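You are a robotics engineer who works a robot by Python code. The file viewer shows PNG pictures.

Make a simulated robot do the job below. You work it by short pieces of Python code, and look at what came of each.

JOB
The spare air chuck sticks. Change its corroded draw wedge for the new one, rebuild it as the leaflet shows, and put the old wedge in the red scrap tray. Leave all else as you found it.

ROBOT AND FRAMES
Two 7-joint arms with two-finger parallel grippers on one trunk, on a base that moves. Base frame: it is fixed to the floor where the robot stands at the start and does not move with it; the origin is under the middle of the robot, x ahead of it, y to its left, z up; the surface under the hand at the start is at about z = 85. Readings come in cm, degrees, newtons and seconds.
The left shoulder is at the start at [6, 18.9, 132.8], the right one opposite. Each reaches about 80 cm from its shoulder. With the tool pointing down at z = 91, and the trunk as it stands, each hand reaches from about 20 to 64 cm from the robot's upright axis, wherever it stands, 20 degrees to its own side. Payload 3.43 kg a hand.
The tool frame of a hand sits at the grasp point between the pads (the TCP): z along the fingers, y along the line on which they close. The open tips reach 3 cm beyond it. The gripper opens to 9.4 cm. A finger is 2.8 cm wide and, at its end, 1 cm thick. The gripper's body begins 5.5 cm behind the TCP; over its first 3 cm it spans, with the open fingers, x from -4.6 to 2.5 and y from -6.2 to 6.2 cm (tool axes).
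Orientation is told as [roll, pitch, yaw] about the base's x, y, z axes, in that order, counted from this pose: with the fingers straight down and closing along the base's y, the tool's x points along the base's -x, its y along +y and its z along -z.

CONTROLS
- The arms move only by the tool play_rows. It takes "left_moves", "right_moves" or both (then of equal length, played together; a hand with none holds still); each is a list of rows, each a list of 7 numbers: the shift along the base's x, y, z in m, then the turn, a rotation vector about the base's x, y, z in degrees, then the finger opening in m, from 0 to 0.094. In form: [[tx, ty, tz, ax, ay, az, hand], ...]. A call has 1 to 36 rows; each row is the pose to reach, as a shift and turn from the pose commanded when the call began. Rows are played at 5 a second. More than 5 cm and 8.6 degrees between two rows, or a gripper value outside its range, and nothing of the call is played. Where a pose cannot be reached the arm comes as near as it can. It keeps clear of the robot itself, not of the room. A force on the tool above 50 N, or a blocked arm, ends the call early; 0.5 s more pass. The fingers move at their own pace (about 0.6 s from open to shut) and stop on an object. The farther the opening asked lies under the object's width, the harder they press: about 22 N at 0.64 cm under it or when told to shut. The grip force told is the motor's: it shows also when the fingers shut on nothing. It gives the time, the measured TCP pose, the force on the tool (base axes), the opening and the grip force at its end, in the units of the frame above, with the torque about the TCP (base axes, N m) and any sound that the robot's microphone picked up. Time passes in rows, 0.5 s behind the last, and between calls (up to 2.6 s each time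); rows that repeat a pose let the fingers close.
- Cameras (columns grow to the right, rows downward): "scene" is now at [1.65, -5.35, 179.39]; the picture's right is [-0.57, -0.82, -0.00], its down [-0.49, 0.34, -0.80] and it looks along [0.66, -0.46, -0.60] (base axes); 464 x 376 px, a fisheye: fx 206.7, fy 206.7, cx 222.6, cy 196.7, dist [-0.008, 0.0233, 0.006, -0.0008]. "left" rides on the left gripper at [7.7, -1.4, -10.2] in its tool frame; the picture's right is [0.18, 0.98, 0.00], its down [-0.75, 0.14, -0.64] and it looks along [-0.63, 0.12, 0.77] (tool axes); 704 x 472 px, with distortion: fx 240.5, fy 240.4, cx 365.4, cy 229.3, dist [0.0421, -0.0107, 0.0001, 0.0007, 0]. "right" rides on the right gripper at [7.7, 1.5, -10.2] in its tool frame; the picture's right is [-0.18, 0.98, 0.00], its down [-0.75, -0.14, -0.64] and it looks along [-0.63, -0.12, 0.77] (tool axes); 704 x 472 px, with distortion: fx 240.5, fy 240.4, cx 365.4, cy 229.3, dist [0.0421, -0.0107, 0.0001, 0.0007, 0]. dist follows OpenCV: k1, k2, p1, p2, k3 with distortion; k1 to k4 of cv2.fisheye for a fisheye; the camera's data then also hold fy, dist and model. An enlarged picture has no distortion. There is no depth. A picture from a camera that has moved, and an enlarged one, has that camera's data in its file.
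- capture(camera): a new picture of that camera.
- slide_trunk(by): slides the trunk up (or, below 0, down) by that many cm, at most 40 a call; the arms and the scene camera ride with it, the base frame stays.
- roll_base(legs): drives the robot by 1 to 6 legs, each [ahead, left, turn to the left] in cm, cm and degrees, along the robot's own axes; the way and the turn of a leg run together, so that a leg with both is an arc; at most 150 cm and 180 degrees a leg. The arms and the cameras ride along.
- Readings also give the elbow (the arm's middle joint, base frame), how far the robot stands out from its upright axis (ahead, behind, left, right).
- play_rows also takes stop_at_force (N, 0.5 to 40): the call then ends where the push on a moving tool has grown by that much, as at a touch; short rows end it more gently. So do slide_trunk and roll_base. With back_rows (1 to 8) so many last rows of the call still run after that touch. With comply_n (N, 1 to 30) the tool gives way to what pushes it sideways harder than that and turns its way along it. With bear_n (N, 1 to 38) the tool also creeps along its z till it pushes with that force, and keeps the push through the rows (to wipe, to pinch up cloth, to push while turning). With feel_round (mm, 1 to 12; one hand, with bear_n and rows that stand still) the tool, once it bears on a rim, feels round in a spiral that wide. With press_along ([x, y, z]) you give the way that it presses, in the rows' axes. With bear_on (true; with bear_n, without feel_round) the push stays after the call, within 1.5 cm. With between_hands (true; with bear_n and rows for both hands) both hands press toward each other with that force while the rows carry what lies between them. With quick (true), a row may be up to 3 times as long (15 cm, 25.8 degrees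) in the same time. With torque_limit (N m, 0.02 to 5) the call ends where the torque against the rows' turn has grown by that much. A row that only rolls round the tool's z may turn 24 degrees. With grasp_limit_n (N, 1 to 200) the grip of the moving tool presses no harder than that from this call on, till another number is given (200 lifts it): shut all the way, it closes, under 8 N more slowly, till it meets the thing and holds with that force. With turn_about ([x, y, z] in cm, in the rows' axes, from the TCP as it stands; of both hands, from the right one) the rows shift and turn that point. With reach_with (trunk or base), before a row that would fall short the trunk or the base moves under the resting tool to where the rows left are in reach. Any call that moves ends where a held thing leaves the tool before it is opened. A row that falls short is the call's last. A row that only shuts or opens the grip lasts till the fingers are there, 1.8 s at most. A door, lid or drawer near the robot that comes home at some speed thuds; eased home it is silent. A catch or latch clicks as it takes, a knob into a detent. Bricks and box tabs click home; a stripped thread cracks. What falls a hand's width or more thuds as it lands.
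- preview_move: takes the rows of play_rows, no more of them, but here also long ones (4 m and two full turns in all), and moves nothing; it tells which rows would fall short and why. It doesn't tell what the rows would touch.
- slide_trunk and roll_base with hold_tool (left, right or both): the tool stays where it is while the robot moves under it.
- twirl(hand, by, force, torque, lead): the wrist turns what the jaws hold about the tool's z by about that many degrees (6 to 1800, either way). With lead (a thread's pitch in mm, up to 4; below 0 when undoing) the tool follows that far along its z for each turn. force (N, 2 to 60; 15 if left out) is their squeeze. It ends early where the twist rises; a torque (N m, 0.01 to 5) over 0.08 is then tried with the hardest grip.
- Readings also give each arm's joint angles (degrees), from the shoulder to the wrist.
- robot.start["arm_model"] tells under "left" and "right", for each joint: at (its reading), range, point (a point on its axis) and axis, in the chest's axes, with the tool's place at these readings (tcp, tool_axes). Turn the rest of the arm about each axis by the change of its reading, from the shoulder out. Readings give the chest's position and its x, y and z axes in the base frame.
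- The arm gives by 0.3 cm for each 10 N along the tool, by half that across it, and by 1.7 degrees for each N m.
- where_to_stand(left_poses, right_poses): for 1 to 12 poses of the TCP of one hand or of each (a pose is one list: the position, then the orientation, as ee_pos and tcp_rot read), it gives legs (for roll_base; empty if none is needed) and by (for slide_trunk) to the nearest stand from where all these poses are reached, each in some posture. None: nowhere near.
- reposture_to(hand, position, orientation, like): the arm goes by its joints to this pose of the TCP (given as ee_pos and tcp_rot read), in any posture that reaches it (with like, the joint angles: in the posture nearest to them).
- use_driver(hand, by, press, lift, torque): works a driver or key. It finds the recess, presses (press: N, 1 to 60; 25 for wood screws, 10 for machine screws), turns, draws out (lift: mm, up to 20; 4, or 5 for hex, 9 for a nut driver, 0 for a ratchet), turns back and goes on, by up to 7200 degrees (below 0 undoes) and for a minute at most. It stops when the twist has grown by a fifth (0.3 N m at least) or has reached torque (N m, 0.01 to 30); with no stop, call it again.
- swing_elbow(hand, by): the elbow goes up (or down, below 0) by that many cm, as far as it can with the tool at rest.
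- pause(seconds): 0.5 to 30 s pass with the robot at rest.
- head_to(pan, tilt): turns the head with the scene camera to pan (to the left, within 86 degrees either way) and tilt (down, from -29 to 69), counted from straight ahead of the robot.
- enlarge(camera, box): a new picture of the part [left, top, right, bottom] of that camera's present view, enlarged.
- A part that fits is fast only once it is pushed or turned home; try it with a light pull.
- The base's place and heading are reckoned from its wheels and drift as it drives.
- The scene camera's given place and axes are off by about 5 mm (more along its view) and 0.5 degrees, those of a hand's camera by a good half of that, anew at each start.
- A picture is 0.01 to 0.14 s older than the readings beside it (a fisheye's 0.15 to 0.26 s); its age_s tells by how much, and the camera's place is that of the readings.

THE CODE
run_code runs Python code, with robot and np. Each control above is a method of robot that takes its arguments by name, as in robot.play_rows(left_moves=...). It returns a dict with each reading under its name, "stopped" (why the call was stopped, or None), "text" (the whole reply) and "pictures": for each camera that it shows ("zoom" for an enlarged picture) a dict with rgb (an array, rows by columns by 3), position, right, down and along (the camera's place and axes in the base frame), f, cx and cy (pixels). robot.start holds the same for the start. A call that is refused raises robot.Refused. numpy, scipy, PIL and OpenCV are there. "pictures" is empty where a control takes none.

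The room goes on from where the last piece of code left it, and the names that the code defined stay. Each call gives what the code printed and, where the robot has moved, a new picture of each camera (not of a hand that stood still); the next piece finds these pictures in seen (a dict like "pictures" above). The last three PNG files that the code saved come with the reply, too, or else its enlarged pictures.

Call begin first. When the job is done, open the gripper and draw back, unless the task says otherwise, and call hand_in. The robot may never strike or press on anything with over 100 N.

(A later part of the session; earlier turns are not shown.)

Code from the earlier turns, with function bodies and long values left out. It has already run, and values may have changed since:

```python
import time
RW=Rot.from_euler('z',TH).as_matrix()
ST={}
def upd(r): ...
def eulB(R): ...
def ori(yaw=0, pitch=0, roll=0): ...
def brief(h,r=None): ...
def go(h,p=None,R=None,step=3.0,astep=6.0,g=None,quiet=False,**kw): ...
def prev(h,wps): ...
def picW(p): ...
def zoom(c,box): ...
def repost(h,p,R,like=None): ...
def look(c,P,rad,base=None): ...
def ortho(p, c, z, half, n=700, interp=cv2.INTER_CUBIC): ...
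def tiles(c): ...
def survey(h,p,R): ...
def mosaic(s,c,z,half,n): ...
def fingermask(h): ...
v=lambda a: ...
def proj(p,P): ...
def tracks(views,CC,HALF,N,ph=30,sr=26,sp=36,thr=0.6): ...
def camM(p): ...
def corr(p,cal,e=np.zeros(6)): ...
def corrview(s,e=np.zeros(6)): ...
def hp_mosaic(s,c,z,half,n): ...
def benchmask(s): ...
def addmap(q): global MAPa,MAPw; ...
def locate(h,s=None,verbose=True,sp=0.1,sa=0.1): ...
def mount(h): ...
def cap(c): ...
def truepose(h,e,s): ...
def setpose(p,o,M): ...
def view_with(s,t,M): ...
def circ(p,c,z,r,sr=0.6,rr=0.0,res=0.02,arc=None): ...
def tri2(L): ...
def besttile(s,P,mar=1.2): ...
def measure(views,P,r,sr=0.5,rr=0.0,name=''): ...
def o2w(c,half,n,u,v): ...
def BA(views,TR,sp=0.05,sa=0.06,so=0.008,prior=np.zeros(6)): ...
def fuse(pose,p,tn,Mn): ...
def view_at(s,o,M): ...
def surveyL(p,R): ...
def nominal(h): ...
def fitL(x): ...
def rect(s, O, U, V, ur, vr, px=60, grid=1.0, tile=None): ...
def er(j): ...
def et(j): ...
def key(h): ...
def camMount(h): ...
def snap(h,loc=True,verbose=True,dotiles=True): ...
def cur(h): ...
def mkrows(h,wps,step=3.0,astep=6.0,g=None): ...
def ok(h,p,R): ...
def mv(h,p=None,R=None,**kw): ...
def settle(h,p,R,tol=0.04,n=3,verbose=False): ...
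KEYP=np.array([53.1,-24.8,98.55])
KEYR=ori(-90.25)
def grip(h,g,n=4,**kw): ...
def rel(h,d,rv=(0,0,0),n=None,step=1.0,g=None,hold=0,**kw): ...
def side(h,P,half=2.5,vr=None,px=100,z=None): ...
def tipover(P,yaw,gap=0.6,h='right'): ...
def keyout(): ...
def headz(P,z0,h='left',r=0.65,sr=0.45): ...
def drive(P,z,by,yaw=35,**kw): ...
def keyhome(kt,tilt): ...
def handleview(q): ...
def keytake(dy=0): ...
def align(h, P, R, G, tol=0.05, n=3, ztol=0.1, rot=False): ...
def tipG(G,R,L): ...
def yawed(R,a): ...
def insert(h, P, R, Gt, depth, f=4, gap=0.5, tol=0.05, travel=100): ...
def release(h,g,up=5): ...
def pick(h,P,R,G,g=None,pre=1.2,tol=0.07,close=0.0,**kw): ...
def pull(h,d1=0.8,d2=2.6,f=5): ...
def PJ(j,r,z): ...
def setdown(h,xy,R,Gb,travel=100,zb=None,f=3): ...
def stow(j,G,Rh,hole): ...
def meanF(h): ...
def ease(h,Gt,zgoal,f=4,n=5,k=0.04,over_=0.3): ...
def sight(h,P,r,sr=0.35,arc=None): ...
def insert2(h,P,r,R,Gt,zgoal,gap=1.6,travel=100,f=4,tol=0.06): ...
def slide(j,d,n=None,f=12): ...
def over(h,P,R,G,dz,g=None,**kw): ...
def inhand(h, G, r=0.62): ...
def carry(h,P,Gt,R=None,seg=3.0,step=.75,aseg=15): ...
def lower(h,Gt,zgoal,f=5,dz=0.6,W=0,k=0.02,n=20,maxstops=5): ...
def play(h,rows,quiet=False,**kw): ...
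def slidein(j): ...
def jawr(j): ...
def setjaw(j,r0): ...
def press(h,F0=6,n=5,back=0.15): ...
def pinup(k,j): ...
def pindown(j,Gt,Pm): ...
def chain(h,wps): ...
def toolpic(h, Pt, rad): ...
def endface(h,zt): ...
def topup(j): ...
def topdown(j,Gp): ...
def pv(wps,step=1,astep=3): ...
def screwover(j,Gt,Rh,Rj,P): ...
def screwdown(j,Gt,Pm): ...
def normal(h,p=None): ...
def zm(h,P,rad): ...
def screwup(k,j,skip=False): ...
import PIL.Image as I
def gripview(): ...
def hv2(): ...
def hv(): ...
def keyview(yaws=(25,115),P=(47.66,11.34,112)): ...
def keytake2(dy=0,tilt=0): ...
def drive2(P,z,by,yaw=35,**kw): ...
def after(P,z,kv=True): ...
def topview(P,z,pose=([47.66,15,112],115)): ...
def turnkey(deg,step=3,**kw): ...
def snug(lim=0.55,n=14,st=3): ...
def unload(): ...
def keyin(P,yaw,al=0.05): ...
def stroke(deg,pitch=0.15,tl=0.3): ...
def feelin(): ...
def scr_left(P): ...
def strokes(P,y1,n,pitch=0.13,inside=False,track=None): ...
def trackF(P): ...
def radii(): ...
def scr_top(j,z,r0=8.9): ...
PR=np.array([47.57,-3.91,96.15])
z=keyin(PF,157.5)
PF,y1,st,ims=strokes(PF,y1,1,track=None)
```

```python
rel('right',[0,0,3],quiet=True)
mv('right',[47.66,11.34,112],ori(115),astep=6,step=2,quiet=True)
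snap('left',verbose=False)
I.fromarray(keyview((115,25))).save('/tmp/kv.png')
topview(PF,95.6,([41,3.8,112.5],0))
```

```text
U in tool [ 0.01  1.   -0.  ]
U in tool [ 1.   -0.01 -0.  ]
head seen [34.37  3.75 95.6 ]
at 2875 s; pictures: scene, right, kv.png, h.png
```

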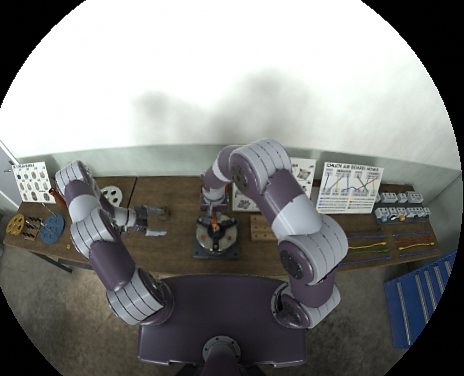

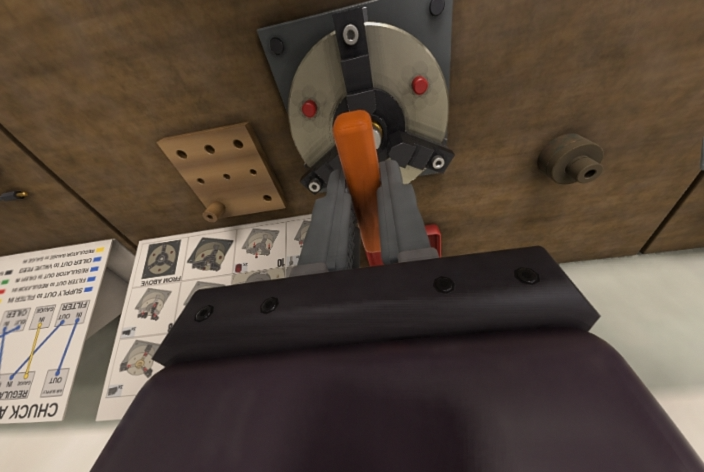

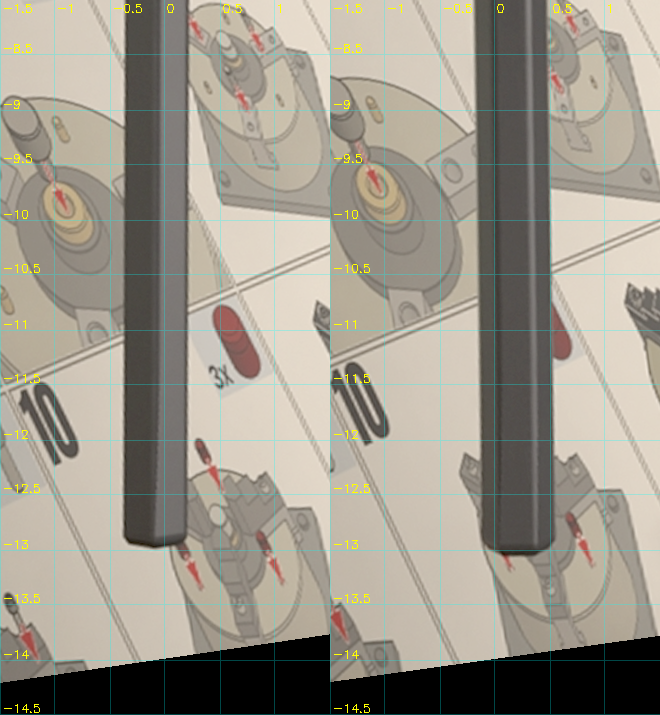

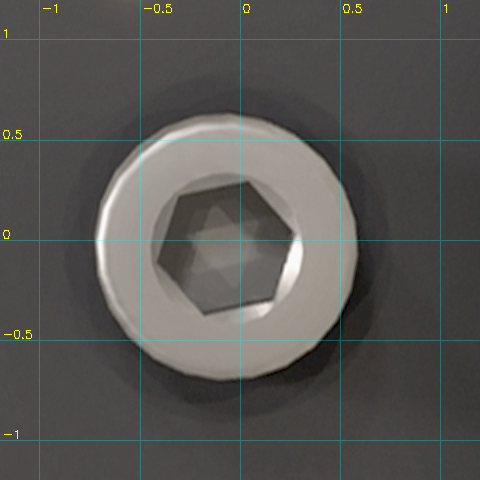

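```python
KT=np.array([0.21,-0.07,12.98])
PF=np.array([34.39,3.77,95.6])
mv('right',[36,3.8,112],ori(100),astep=8,quiet=True,step=2)
for tr in range(2):
    z=keyin(PF,191.6)
    if PF[2]-z>0.27: break
    rel('right',[0,0,1.0],quiet=True)
print(ST['right_joint angles'])
ims=[side('left',PF,1.0,(94.3,96.8),120)]
if PF[2]-z>0.27:
    for k in range(4):
        d,y1,st=stroke(80 if k<3 else 72,0.12,0.25)
        if st: break
ims.append(side('left',PF,1.0,(94.3,96.8),120))
print(ST['right_joint angles'])
I.fromarray(np.hstack(ims)).save('/tmp/sd.png')
```

```text
tip off [ 0.06 -0.03 -0.02] yaw [   0.03   -0.05 -168.36]
 tip [34.15  3.77 95.25] depth 0.35 [-0.82 -0.3  -0.9 ] stop
[-38.5, 27.8, 39.9, 92.7, 0.1, 19.7, -153.1]
side U [-1. -0.  0.]
 turned 80 to yaw 111.7 tip [34.35  3.77 95.12] M [ 0.21 -0.19  0.01] F [ 1.36  1.58 -1.1 ] None
 turned 80 to yaw 31.4 tip [34.32  3.64 95.07] M [-0.05 -0.22  0.02] F [ 1.97 -0.43  2.  ] None
right p=[ 34.53   3.73 108.04] e=[ -0.3   0.4 -37.6] F=[-0.27  0.65  0.5 ] M=[ 0.   -0.02  0.02] w=1.7 gf=22.0 STOP=stopped in row 10 (right hand): the torque grew by the amount asked; the commanded pose is now the measured one | right joints allow a turn about the tool's z of: [90.0, -240.0] | stopped in row 10 (right hand): the torque grew by the amount asked; the commanded pose is now the measured one
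 turned 69 to yaw -37.6 tip [34.21  3.81 95.06] M [ 0.   -0.02  0.02] F [-0.27  0.65  0.5 ] stopped in row 10 (right hand): the torque grew by the amount asked; the commanded pose is now the measured one
side U [-1. -0.  0.]
[-38.0, 28.5, 39.6, 91.7, 0.8, 20.5, 74.9]
at 2894 s; pictures: scene, right, sd.png
```

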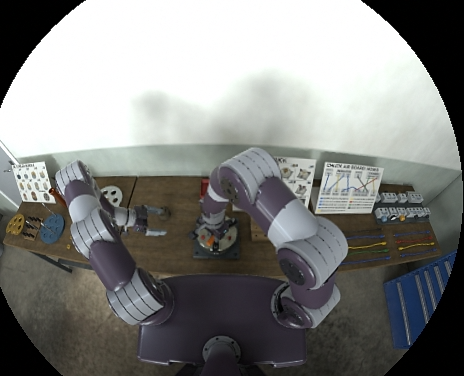

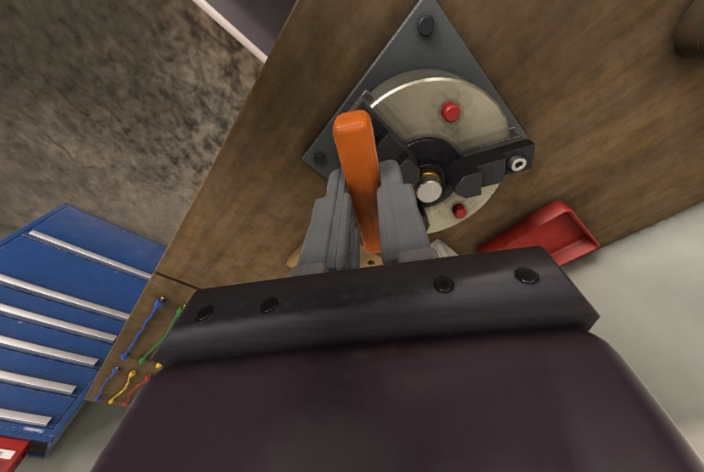

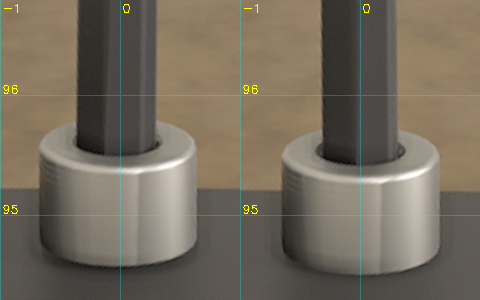

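```python
tot=snug(lim=0.7,n=23,st=4)
I.fromarray(side('left',PF,1.0,(94.3,96.8),120)).save('/tmp/sd.png')
```

```text
4 yaw -41.2 M [ 0.05 -0.07  0.25] F [-0.53  0.07 -0.8 ] w 1.7 21.0 None
8 yaw -45.4 M [ 0.03 -0.03  0.29] F [-0.05 -0.63 -0.6 ] w 1.7 22.2 None
12 yaw -49.6 M [ 0.01 -0.05  0.3 ] F [-0.22 -0.78 -1.2 ] w 1.7 21.6 None
16 yaw -53.5 M [ 0.03 -0.04  0.31] F [-0.78  0.22 -0.2 ] w 1.7 22.3 None
20 yaw -57.6 M [0.07 0.03 0.33] F [-1.63  0.31  1.9 ] w 1.7 21.6 None
24 yaw -61.4 M [0.09 0.03 0.4 ] F [-1.92  2.3  -2.  ] w 1.71 22.1 None
28 yaw -65.2 M [0.08 0.   0.39] F [-0.68  0.65 -1.4 ] w 1.71 21.9 None
32 yaw -69.5 M [ 0.01 -0.03  0.4 ] F [-0.17 -0.15 -0.3 ] w 1.71 22.0 None
36 yaw -73.6 M [ 0.06 -0.11  0.44] F [-1.21  1.55 -1.  ] w 1.71 22.2 None
40 yaw -77.7 M [ 0.06 -0.03  0.44] F [-1.26  0.51 -1.7 ] w 1.72 21.6 None
44 yaw -81.4 M [ 0.05 -0.05  0.5 ] F [-0.29  1.16 -0.6 ] w 1.72 21.5 None
48 yaw -85.6 M [0.12 0.   0.51] F [-0.49  2.76 -1.6 ] w 1.72 21.9 None
52 yaw -89.5 M [ 0.02 -0.05  0.54] F [-1.22  2.79  1.7 ] w 1.72 22.1 None
56 yaw -93.5 M [ 0.06 -0.    0.51] F [-0.37  1.87  0.4 ] w 1.72 21.8 None
60 yaw -97.3 M [-0.01 -0.04  0.59] F [-0.66  0.97  0.  ] w 1.72 22.3 None
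64 yaw -101.7 M [-0.08 -0.11  0.53] F [ 0.58  0.15 -0.6 ] w 1.72 22.4 None
68 yaw -105.3 M [ 0.05 -0.03  0.64] F [-0.71  2.81 -1.7 ] w 1.73 22.2 None
72 yaw -109.3 M [-0.01 -0.02  0.7 ] F [-1.38  1.82  0.2 ] w 1.72 22.0 None
side U [-1. -0.  0.]
at 2907 s; pictures: scene, right, sd.png
```

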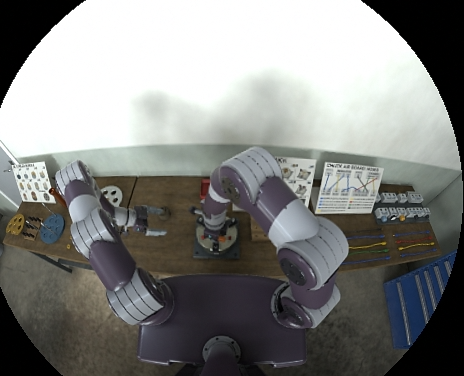

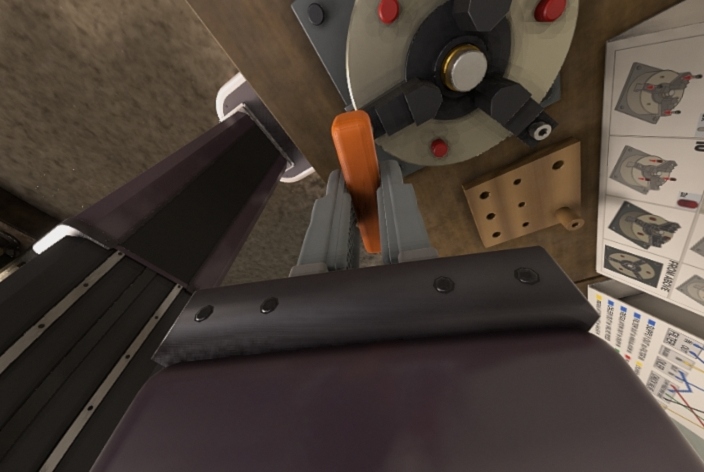

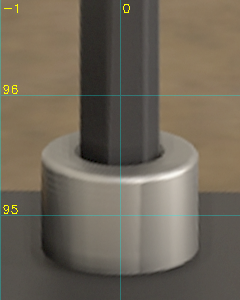

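```python
turnkey(-10); print(np.array(ST['right_moment'])@RW)
def liftkey(twisted=False):
    if twisted:
        for i in range(4):
            turnkey(2,step=2); M=np.array(ST['right_moment'])@RW
            if M[2]<0.12: break
    turnkey(1.5,step=2)
    for i in range(3):
        F=meanF('right')
        if np.abs(F[:2]).max()<0.6: break
        rel('right',np.r_[np.clip(F[:2]*0.09,-.2,.2),0],quiet=True)
    z0=cur('right')[0][2]
    for i in range(5):
        r=rel('right',[0,0,0.75],step=.25,stop_at_force=5,quiet=True); z=cur('right')[0][2]
        if r.get('stopped'):
            F=meanF('right'); print('  lift stop at %.2f'%(z-z0),F); turnkey(1.5*(-1)**i,step=2)
        if z-z0>1.35: return True
    return False
print(liftkey(True))
rel('right',[0,0,2],quiet=True)
im=side('left',PF,1.0,(94.3,96.8),120)
mv('right',[40,6,112],ori(-30),astep=8,quiet=True,step=2)
I.fromarray(im).save('/tmp/sd.png')
I.fromarray(keyview((25,115))).save('/tmp/kv.png')
```

```text
[ 0.09 -0.03  0.74]
True
side U [-1. -0.  0.]
U in tool [ 1.   -0.02 -0.  ]
U in tool [0.01 1.   0.  ]
at 2925 s; pictures: scene, right, sd.png, kv.png
```

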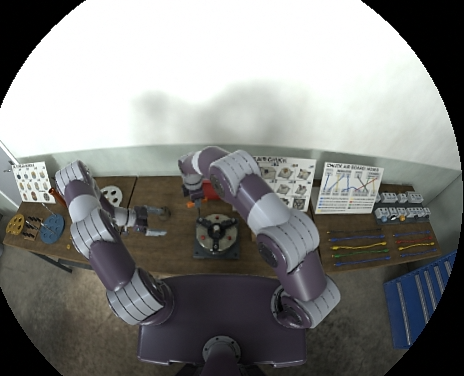

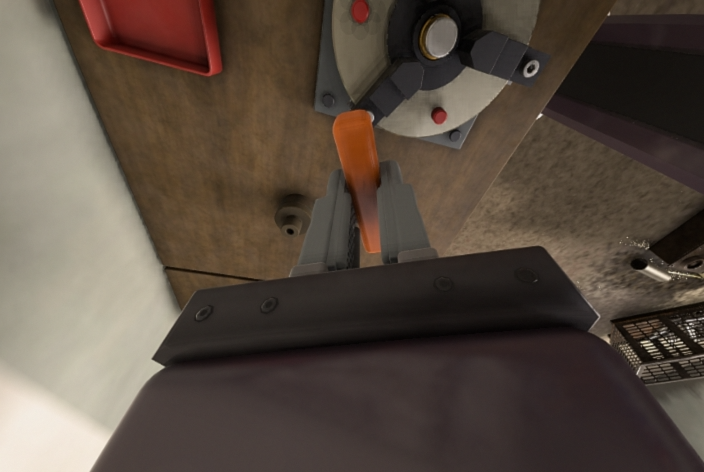

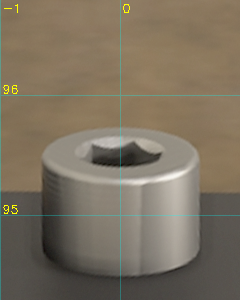

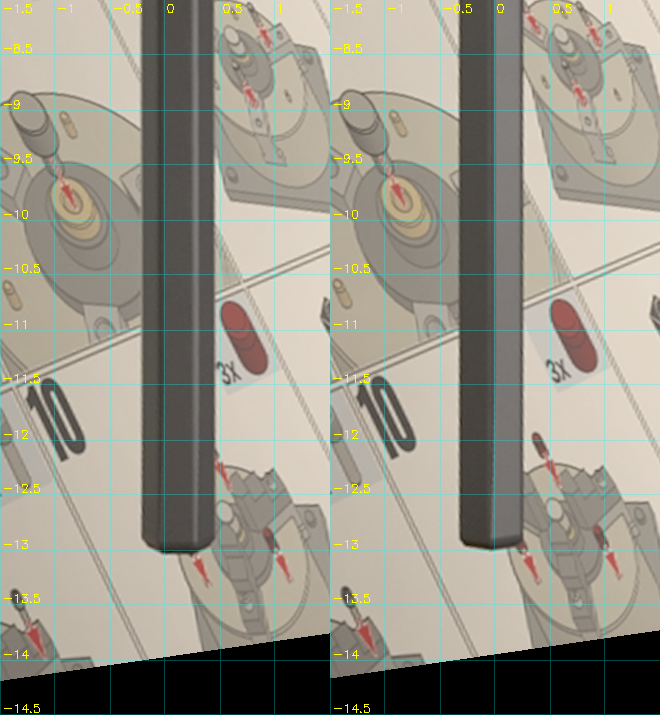

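```python
KT=np.array([0.12,-0.02,12.97])
PR=np.array([47.58,-3.92,96.15])
mv('right',[47.58,-3.92,112],ori(115),astep=8,quiet=True,step=2)
for tr in range(2):
    z=keyin(PR,148)
    if PR[2]-z>0.27: break
    rel('right',[0,0,1.0],quiet=True)
print(ST['right_joint angles'])
ims=[side('left',PR,1.3,(94,97.3),120)]
if PR[2]-z>0.27:
    for k in range(3):
        d,y1,st=stroke(88,0.125,0.25); PR[2]-=0.125*d/360
        if st: break
ims.append(side('left',PR,1.3,(94,97.3),120))
print(ST['right_joint angles'])
I.fromarray(np.hstack(ims)).save('/tmp/sd.png')
```

```text
tip off [-0.04 -0.02  0.04] yaw [  0.27   0.05 147.94]
 tip [47.39 -3.87 95.7 ] depth 0.45 [-0.9   0.2  -0.23] stop
[-19.9, 40.6, 30.2, 76.6, -0.6, 33.0, -127.4]
side U [-0.96 -0.29  0.  ]
 turned 88 to yaw 59.8 tip [47.47 -4.04 95.66] M [ 0.19 -0.07  0.03] F [ 1.43  1.29 -0.6 ] None
 turned 88 to yaw -28.1 tip [47.47 -4.08 95.72] M [ 0.01 -0.16  0.01] F [ 1.38  0.24 -0.4 ] None
 turned 88 to yaw -116.1 tip [47.52 -3.99 95.62] M [ 0.04 -0.15  0.04] F [ 0.7   0.07 -0.1 ] None
side U [-0.96 -0.29  0.  ]
[-19.4, 39.8, 30.8, 77.6, -0.1, 31.3, 135.7]
at 2941 s; pictures: scene, right, sd.png
```

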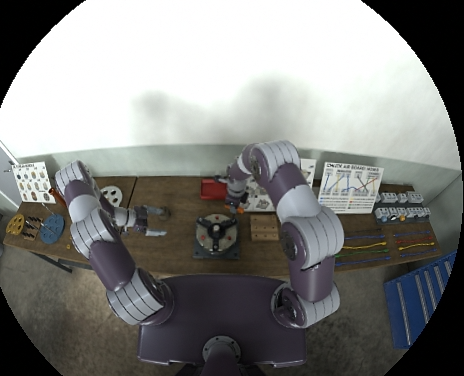

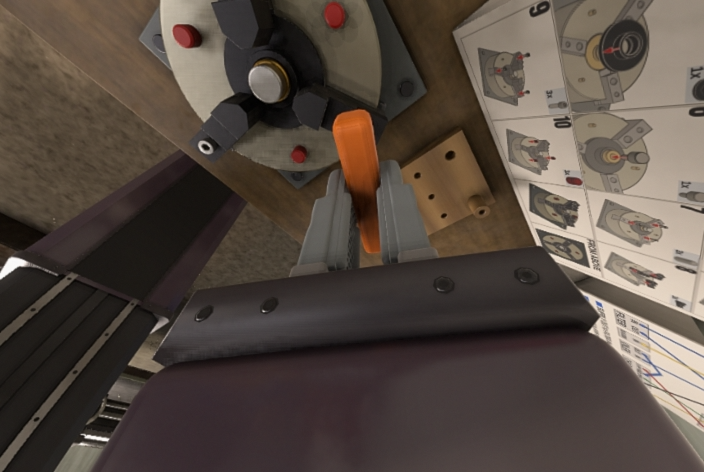

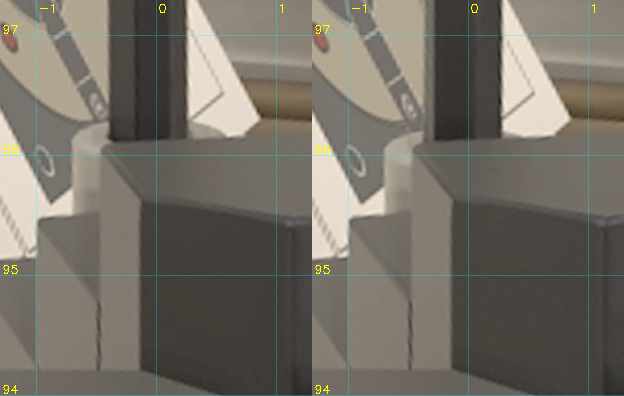

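```python
def strokes2(P,y1,n,pitch=0.125,ymax=185,ymin=-140,tl=0.25):
    P=np.array(P,float); ims=[]
    for i in range(n):
        if not liftkey(): print('LIFT FAILED'); return P,y1,'lift',ims
        ims.append(side('left',P,1.0,(94.8,98),100))
        y0=y1+3
        while y0+60<=ymax: y0+=60
        p,R=cur('right'); zz=max(p[2],P[2]+KT[2]+1.2)
        for f in (1/3,2/3): mv('right',[P[0],P[1],zz],ori(y1+(y0-y1)*f),astep=8.4,quiet=True)
        for tr in range(2):
            z=keyin(P,y0)
            if P[2]-z>=0.27: break
            rel('right',[0,0,1.0],step=.5,quiet=True)
        else: print('NOT IN'); return P,y0,'not in',ims
        st=None; tot=y0-ymin
        for k in range(3):
            d,y1,st=stroke(tot/3,pitch,tl); P[2]-=pitch*d/360
            if st: break
        if y1>100 and not st: y1-=360
        print('head est',P[2])
        if st: return P,y1,st,ims
    return P,y1,None,ims
t0=time.time()
PR,y1,st,ims=strokes2(PR,y1,3); print(st,y1,time.time()-t0)
ims.append(side('left',PR,1.0,(94.8,98),100))
I.fromarray(np.hstack(ims)).save('/tmp/sd.png')
```

```text
side U [-0.96 -0.29  0.  ]
 tip off [-0.02  0.04 -0.03] yaw [  0.03  -0.11 127.16]
 tip [47.62 -3.96 95.64] depth 0.42 [ 0.72 -1.19 -0.26] stop
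 turned 89 to yaw 38.0 tip [47.43 -4.05 95.52] M [0.01 0.08 0.02] F [-0.68  0.24 -0.6 ] None
 turned 89 to yaw -51.2 tip [47.52 -4.06 95.54] M [0.04 0.01 0.04] F [-0.66  0.14 -0.9 ] None
 turned 89 to yaw -139.8 tip [47.51 -4.02 95.46] M [ 0.01 -0.12  0.06] F [ 1.38 -0.17 -1.  ] None
head est 95.96579861111114
side U [-0.96 -0.29  0.  ]
 tip off [ 0.02  0.03 -0.05] yaw [  0.01  -0.01 163.11]
 tip [47.47 -3.93 95.49] depth 0.48 [-0.35 -0.23 -0.59] stop
 turned 101 to yaw 62.1 tip [47.56 -4.09 95.45] M [ 0.2  -0.09 -0.01] F [ 1.6   1.02 -0.6 ] None
 turned 101 to yaw -39.0 tip [47.36 -3.86 95.42] M [-0.01 -0.23 -0.01] F [ 2.23  0.15 -1.  ] None
 turned 101 to yaw -140.1 tip [47.36 -4.04 95.38] M [ 0.09 -0.25  0.01] F [ 2.45  0.51 -0.3 ] None
head est 95.86052083333335
side U [-0.96 -0.29  0.  ]
 tip off [-0.03  0.01  0.01] yaw [ -0.12   0.41 163.2 ]
 tip [47.41 -3.87 96.11] depth -0.25 [ 0.52 -0.1  -0.62] stop
 tip off [-0.01  0.04  0.03] yaw [ -0.42   0.12 162.69]
 tip [47.44 -4.   95.69] depth 0.17 [ 0.95 -0.91 -0.75] stop
NOT IN
not in 162.9 431.4898943901062
side U [-0.96 -0.29  0.  ]
at 3017 s; pictures: scene, right, sd.png
```

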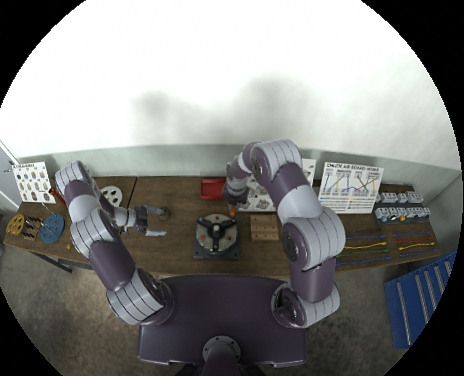

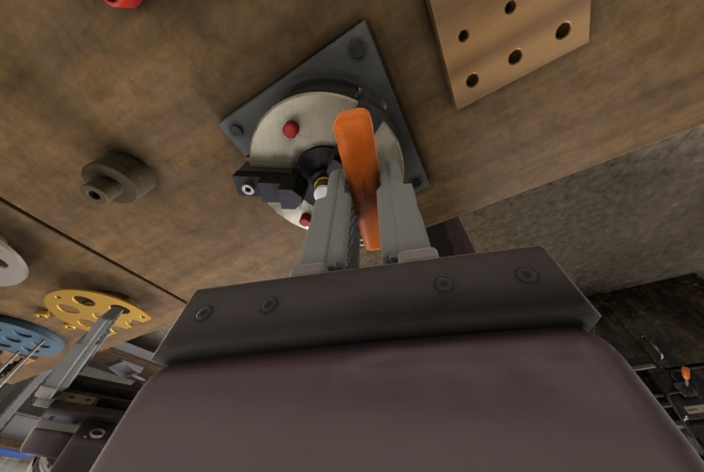

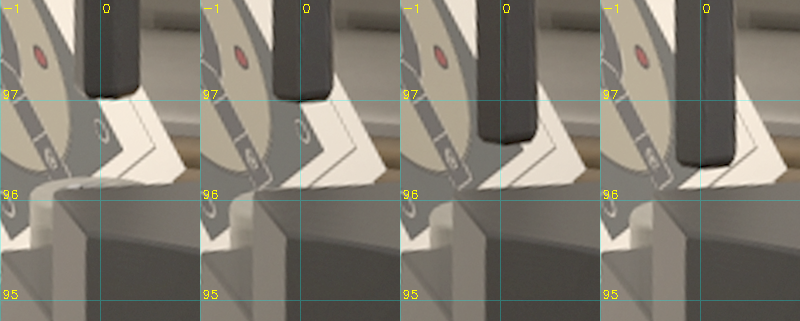

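```python
rel('right',[0,0,3],quiet=True)
mv('right',[47.66,11.34,112],ori(115),astep=6,step=2,quiet=True)
I.fromarray(keyview((115,25))).save('/tmp/kv.png')
topview(PR,95.86,([54,-4.5,112.5],0))
```

```text
U in tool [0.02 1.   0.  ]
U in tool [ 1.  0. -0.]
head seen [47.58 -3.92 95.86]
at 3026 s; pictures: scene, right, kv.png, h.png
```

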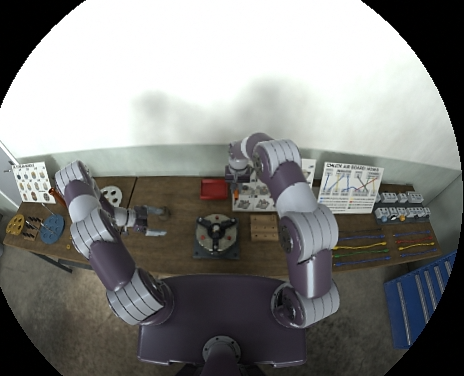

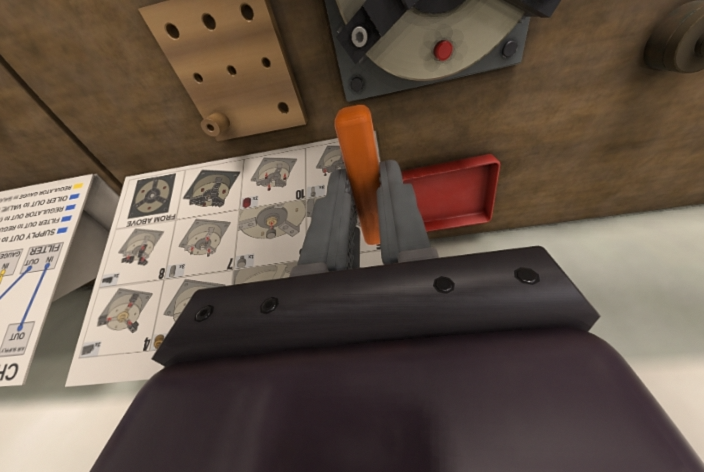

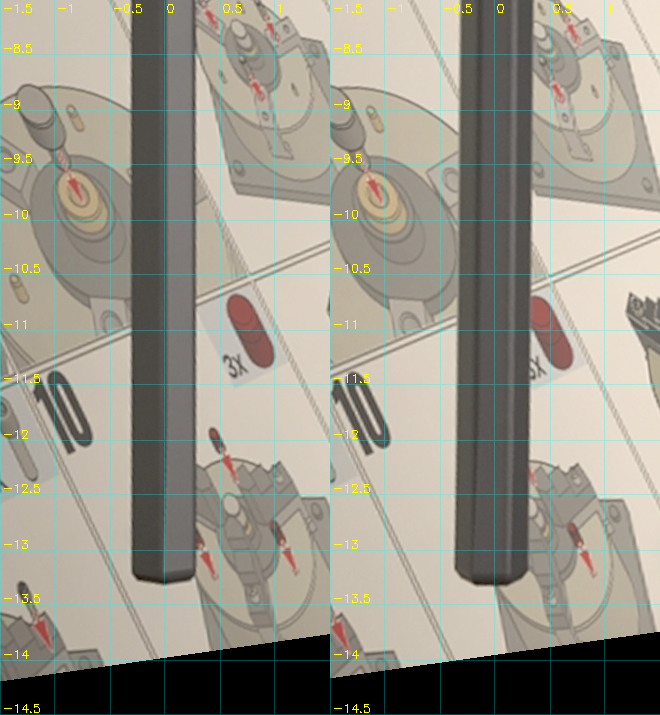

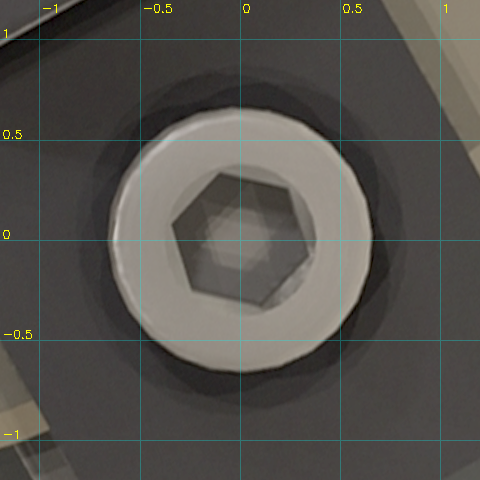

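```python
okk=keyhome([0.0,-0.02,13.5],0); print(okk)
if okk:
    grip('right',0.034,4)
    rel('right',[0,0,3],quiet=True); q=snap('right')
    I.fromarray(handleview(q)).save('/tmp/h.png')
else: I.fromarray(hv()).save('/tmp/h.png')
```

```text
tip off [-0.15 -0.11  0.07]
tip off [-0.04  0.14 -0.09]
tip off [ 0.04 -0.03  0.01]
right p=[ 52.94 -24.91 101.82] e=[  0.2   0.2 -90. ] F=[ 0.31  0.8  -1.6 ] M=[0.12 0.01 0.02] w=1.71 gf=22.4 | right joints allow a turn about the tool's z of: [90.0, -250.0]
right p=[ 53.04 -24.92  99.59] e=[  0.2   0.2 -90. ] F=[-0.41  0.82  0.  ] M=[0.12 0.04 0.  ] w=1.71 gf=21.5 STOP=stopped in row 8 (right hand): the force on the tool changed by as much as was asked; the commanded pose now lies on the row's line, as far along as the tool got | right joints allow a turn about the tool's z of: [90.0, -250.0] | stopped in row 8 (right hand): the force on the tool changed by as much as was asked; the commanded pose now lies on the row's line, as far along as the tool got
tip [ 53.07 -24.87  86.09]
True
right p=[ 53.07 -24.91  99.62] e=[  0.1   0.2 -90. ] F=[ 0.41 -0.41 -0.4 ] M=[0.02 0.05 0.  ] w=3.42 gf=0.0 | left_mean force: [-0.06, 0.15, 0.0] | right_mean force: [0.14, 0.13, -0.25] | right joints allow a turn about the tool's z of: [90.0, -250.0]
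locate n 85 e [-0.08  0.14 -0.02 -0.07 -0.   -0.01] sd [0.01 0.02 0.01 0.03 0.02 0.02] res 0.011
right true [ 53.09 -24.8  102.68] [  0.19   0.15 -90.1 ] read [ 53.14 -24.92 102.75]
at 3040 s; pictures: scene, right, h.png
```

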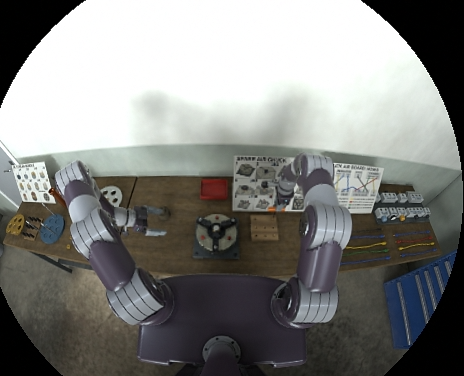

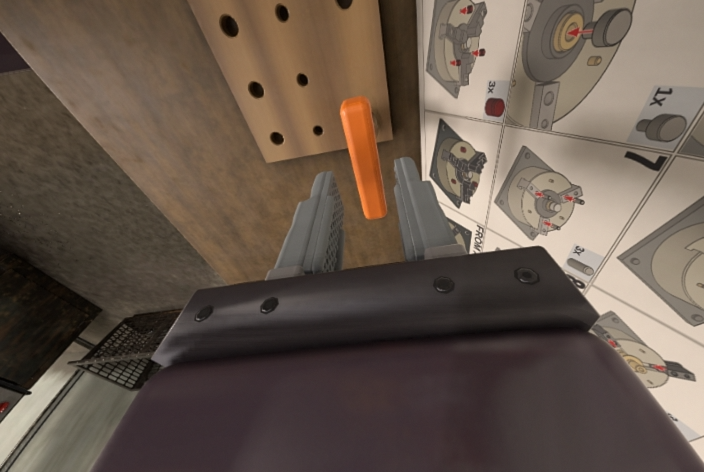

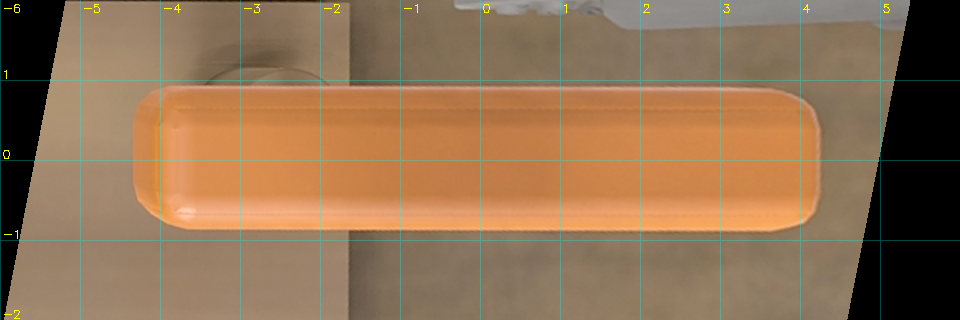

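```python
keytake2(-0.12,-0.6)
I.fromarray(keyview((25,115))).save('/tmp/kv.png')
```

```text
[-0.01 -0.03 -0.03] [ -0.11   0.57 -90.09]
right p=[ 53.07 -24.9   98.36] e=[ -0.2   0.7 -90.1] F=[ 0.27 -0.24 -0.2 ] M=[-0.01 -0.01  0.  ] w=1.7 gf=21.8 | left_mean force: [0.18, 0.05, -0.09] | right_mean force: [-0.18, 0.15, -0.24] | right joints allow a turn about the tool's z of: [90.0, -250.0]
right p=[ 51.86 -21.33 113.9 ] e=[  0.1  -0.4 -82. ] F=[-0.34  0.12 -0.7 ] M=[-0.01  0.01 -0.01] w=0.04 gf=16.5 STOP=stopped in row 4 (right hand): the held thing left the tool; the commanded pose is now the measured one | right joints allow a turn about the tool's z of: [90.0, -250.0] | heard: thud | stopped in row 4 (right hand): the held thing left the tool; the commanded pose is now the measured one
Traceback (most recent call last):
  File "code135", line 11, in keytake2
    mv('right',[49,-5,114],ori(0),astep=5,step=2,quiet=True)
    ~~^^^^^^^^^^^^^^^^^^^^^^^^^^^^^^^^^^^^^^^^^^^^^^^^^^^^^^
  File "code28", line 38, in mv
    r=go(h,p,R,**kw)
  File "code7", line 46, in go
    if len(rows)<=36: return play(h,rows,quiet,**kw)
                             ~~~~^^^^^^^^^^^^^^^^^^^
  File "code85", line 19, in play
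    if 'left the tool' in st: raise RuntimeError('dropped')
                              ^^^^^^^^^^^^^^^^^^^^^^^^^^^^^
RuntimeError: dropped
at 3049 s; pictures: scene, right, 7857_zoom.png, 7858_zoom.png, 7859_zoom.png
```

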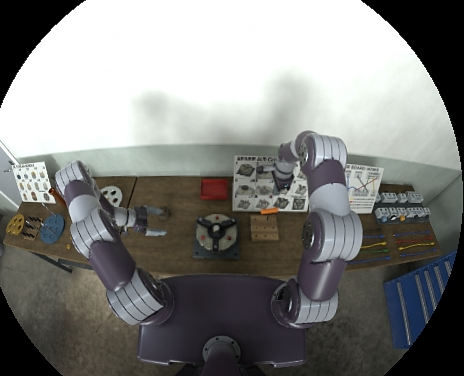

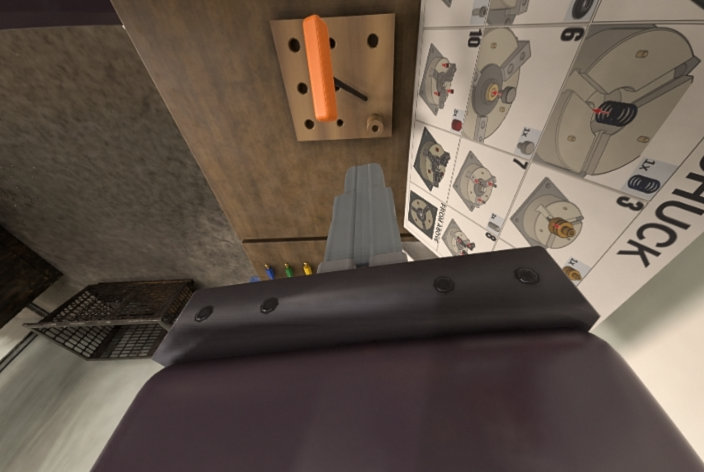

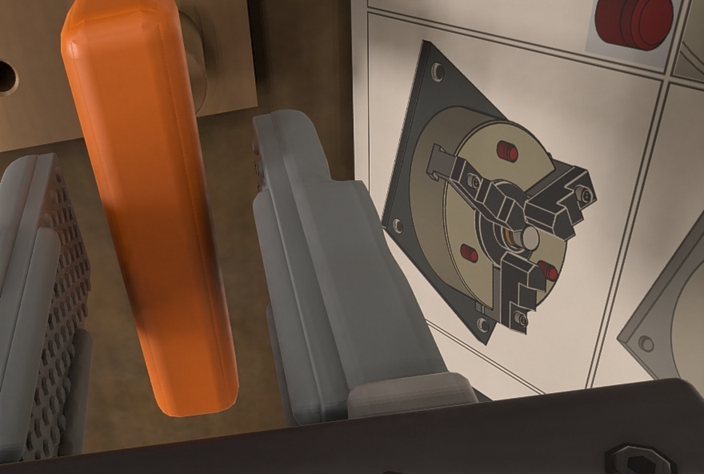

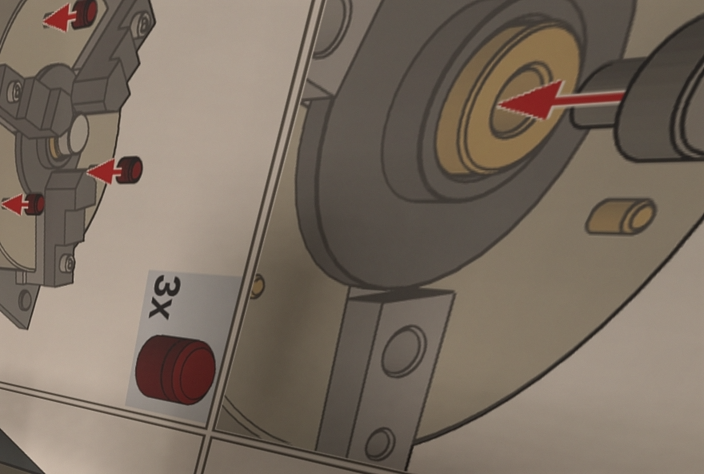

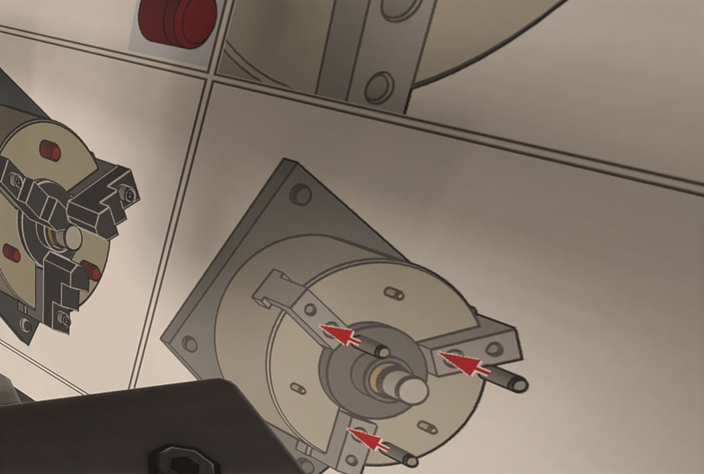

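```python
r=upd(robot.pause(seconds=2)); brief('right',r)
grip('right',0.05,4,quiet=True)
q=snap('right')
I.fromarray(rect(zm('right',[46,-21,86],13),[46,-21,86.7],[0,-1,0],[1,0,0],(-13,13),(-14,12),36)).save('/tmp/top.png')
I.fromarray(zoom('scene',[200,190,320,280])['rgb']).save('/tmp/sc.png')
```

```text
right p=[ 51.86 -21.34 113.87] e=[  0.1  -0.4 -82. ] F=[-0.7  -0.07 -0.4 ] M=[ 0.    0.02 -0.04] w=0.04 gf=16.6 | left_mean force: [0.13, -0.03, -0.22] | right_mean force: [0.15, 0.06, -0.14] | heard: thud
locate n 178 e [-0.14  0.11  0.01 -0.04 -0.    0.06] sd [0.02 0.02 0.01 0.02 0.02 0.01] res 0.005
right true [ 51.85 -21.27 113.92] [ -0.05  -0.45 -82.1 ] read [ 51.85 -21.45 113.93]
at 3052 s; pictures: scene, right, top.png, sc.png
```

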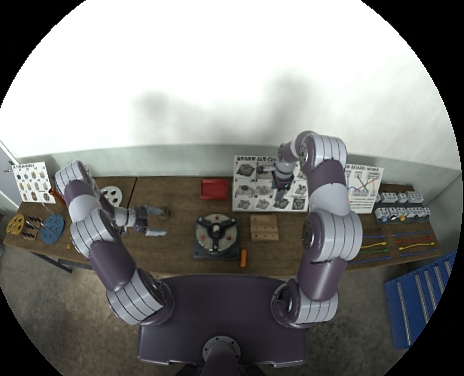

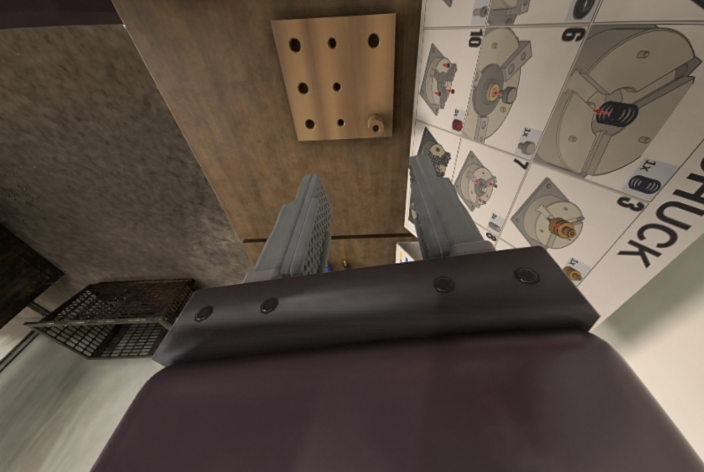

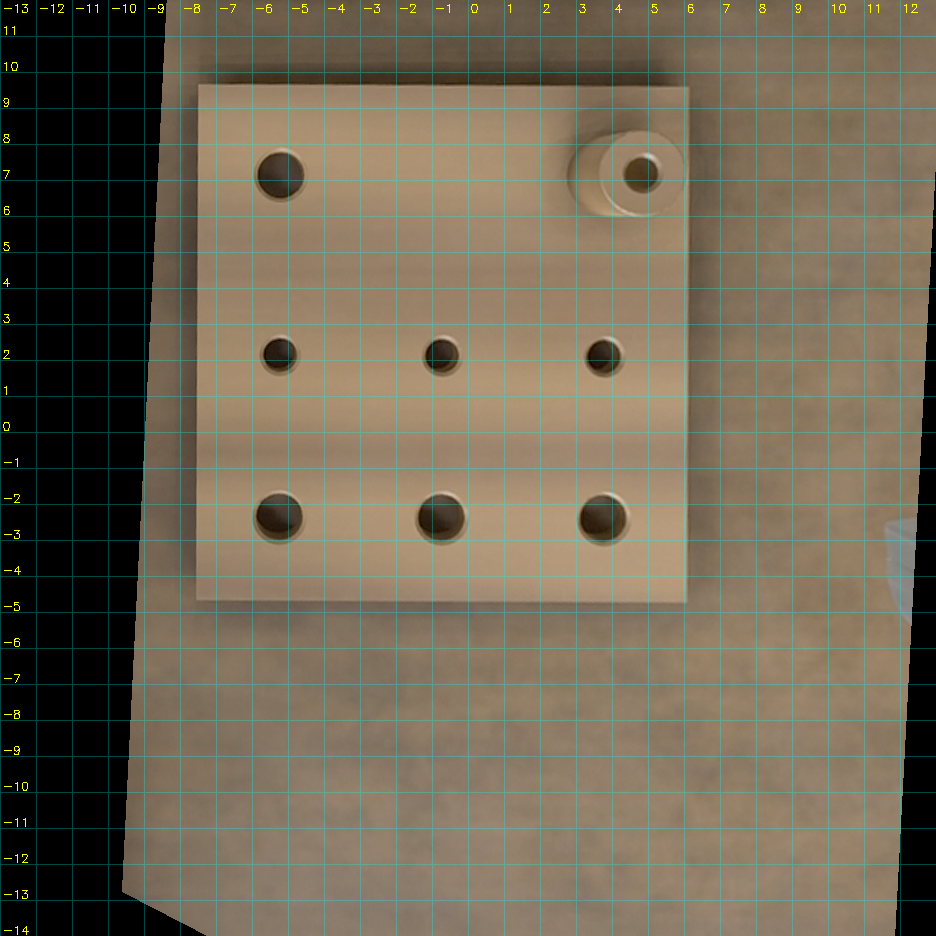

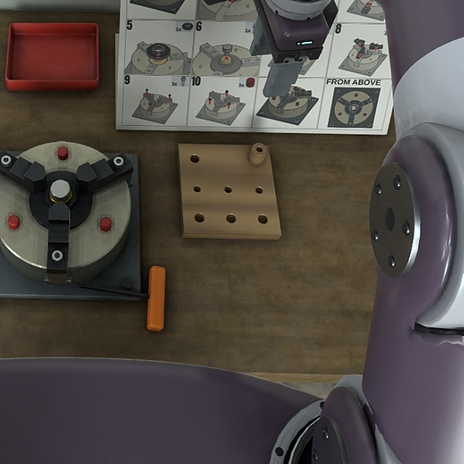

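```python
mv('right',[44,-14,110],ori(-30),astep=8,quiet=True)
mv('right',[38,-8,106],ori(0),astep=8,quiet=True)
q=snap('right'); V1=q
print(ST['right_joint angles'])
z1=zm('right',[33,-5,86],10)
I.fromarray(rect(z1,[33,-5,86.5],[0,-1,0],[1,0,0],(-9,8),(-8,7),55)).save('/tmp/top.png')
snap('left',verbose=False); zl=zm('left',[33,-5,86],9); I.fromarray(zl['rgb']).save('/tmp/l.png')
```

```text
locate n 318 e [ 0.07  0.05 -0.02 -0.09 -0.03  0.04] sd [0.   0.   0.   0.   0.01 0.  ] res 0.003
right true [ 37.93  -7.92 105.93] [-0.01  0.08  0.32] read [ 37.85  -7.95 106.  ]
[-18.3, 28.2, 43.3, 94.7, 0.7, 13.9, 17.5]
at 3056 s; pictures: scene, right, top.png, l.png
```

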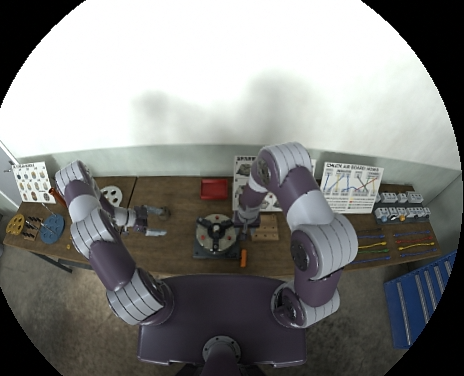

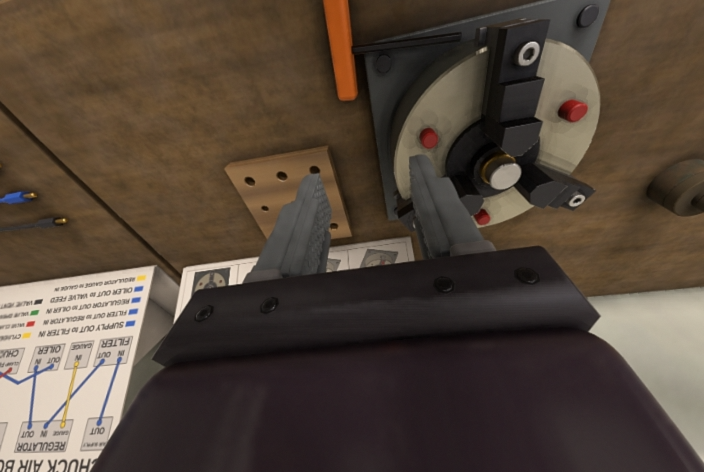

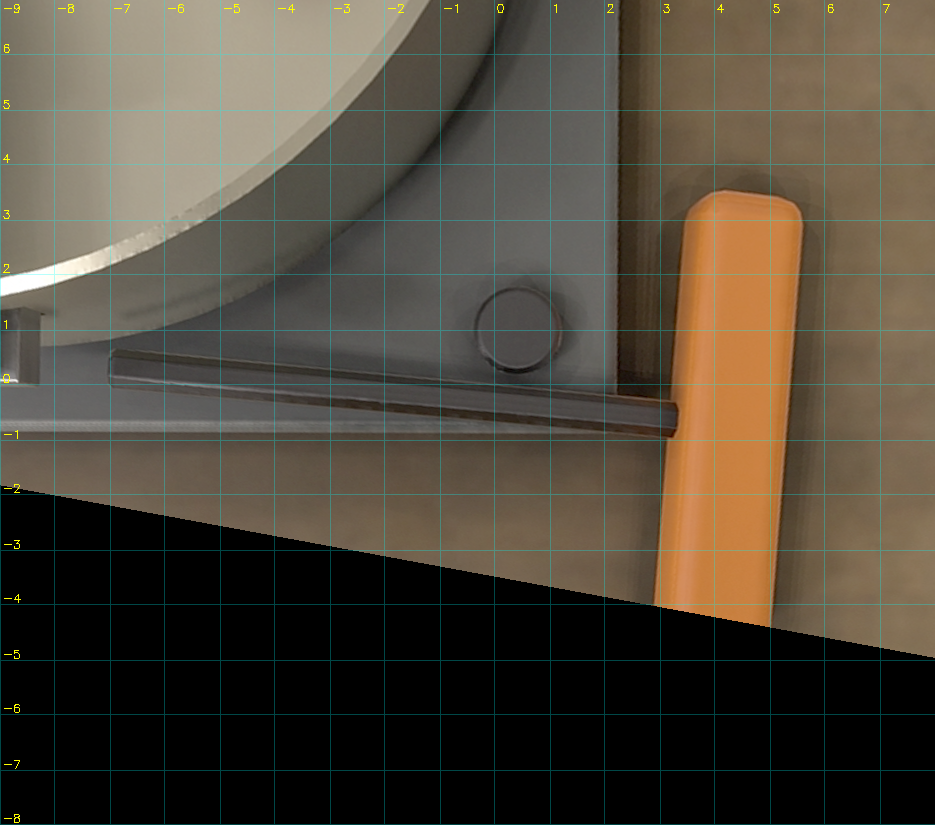

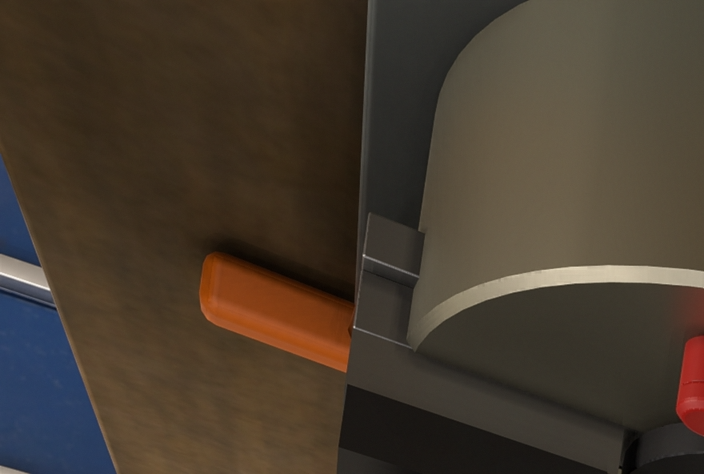

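```python
zl=zm('left',[31,-8,86],5)
I.fromarray(rect(zl,[32,-8.05,86],[1,-0.085,0],[0,0,1],(-5,3),(-2,3),110,0.5)).save('/tmp/l.png')
print(zl['position'])
for P,R in [([32.35,-10.5,88],ori(-95,35)),([32.35,-10.5,88],ori(-95,-35)),([52,-24.8,98],ori(0,-55)),([52.5,-25.5,98],ori(50,-55)),([52.5,-25.5,104],ori(50,-55)),([53,-26,98],ori(80,-55)),([53,-24,98],ori(-90,-55))]:
    print(P,eulB(R),'z',R[:,2],'x',R[:,0],ok('right',P,R))
```

```text
[ 34.32  39.33 107.54]
[32.35, -10.5, 88] [  0.  35. -95.] z [ 0.05  0.57 -0.82] x [0.07 0.82 0.57] True
[32.35, -10.5, 88] [  0. -35. -95.] z [-0.05 -0.57 -0.82] x [ 0.07  0.82 -0.57] True
NOT OK [52, -24.8, 98] right hand would fall short: row 2, 3 (row 2: joint 3 at its end (1 is at the shoulder); short by 6.5 cm and 15.0 degrees; another posture of the arm reaches the last pose; with reach_with the robot looks for a place from which the rows are in reach)
[52, -24.8, 98] [  0. -55.   0.] z [ 0.82  0.   -0.57] x [-0.57  0.   -0.82] False
[52.5, -25.5, 98] [ -0. -55.  50.] z [ 0.53  0.63 -0.57] x [-0.37 -0.44 -0.82] True
[52.5, -25.5, 104] [ -0. -55.  50.] z [ 0.53  0.63 -0.57] x [-0.37 -0.44 -0.82] True
NOT OK [53, -26, 98] right hand would fall short: row 5 (row 5: joint 6 at its end (1 is at the shoulder); short by 3.8 cm and 15.0 degrees; another posture of the arm reaches the last pose; with reach_with the robot looks for a place from which the rows are in reach)
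[53, -26, 98] [  0. -55.  80.] z [ 0.14  0.81 -0.57] x [-0.1  -0.56 -0.82] False
NOT OK [53, -24, 98] right hand would fall short: row 6 (row 6: joint 6 at its end (1 is at the shoulder); short by 3.1 cm and 14.0 degrees; another posture of the arm reaches the last pose; with reach_with the robot looks for a place from which the rows are in reach)
[53, -24, 98] [  0. -55. -90.] z [ 0.   -0.82 -0.57] x [ 0.    0.57 -0.82] False
at 3056 s; pictures: scene, l.png
```

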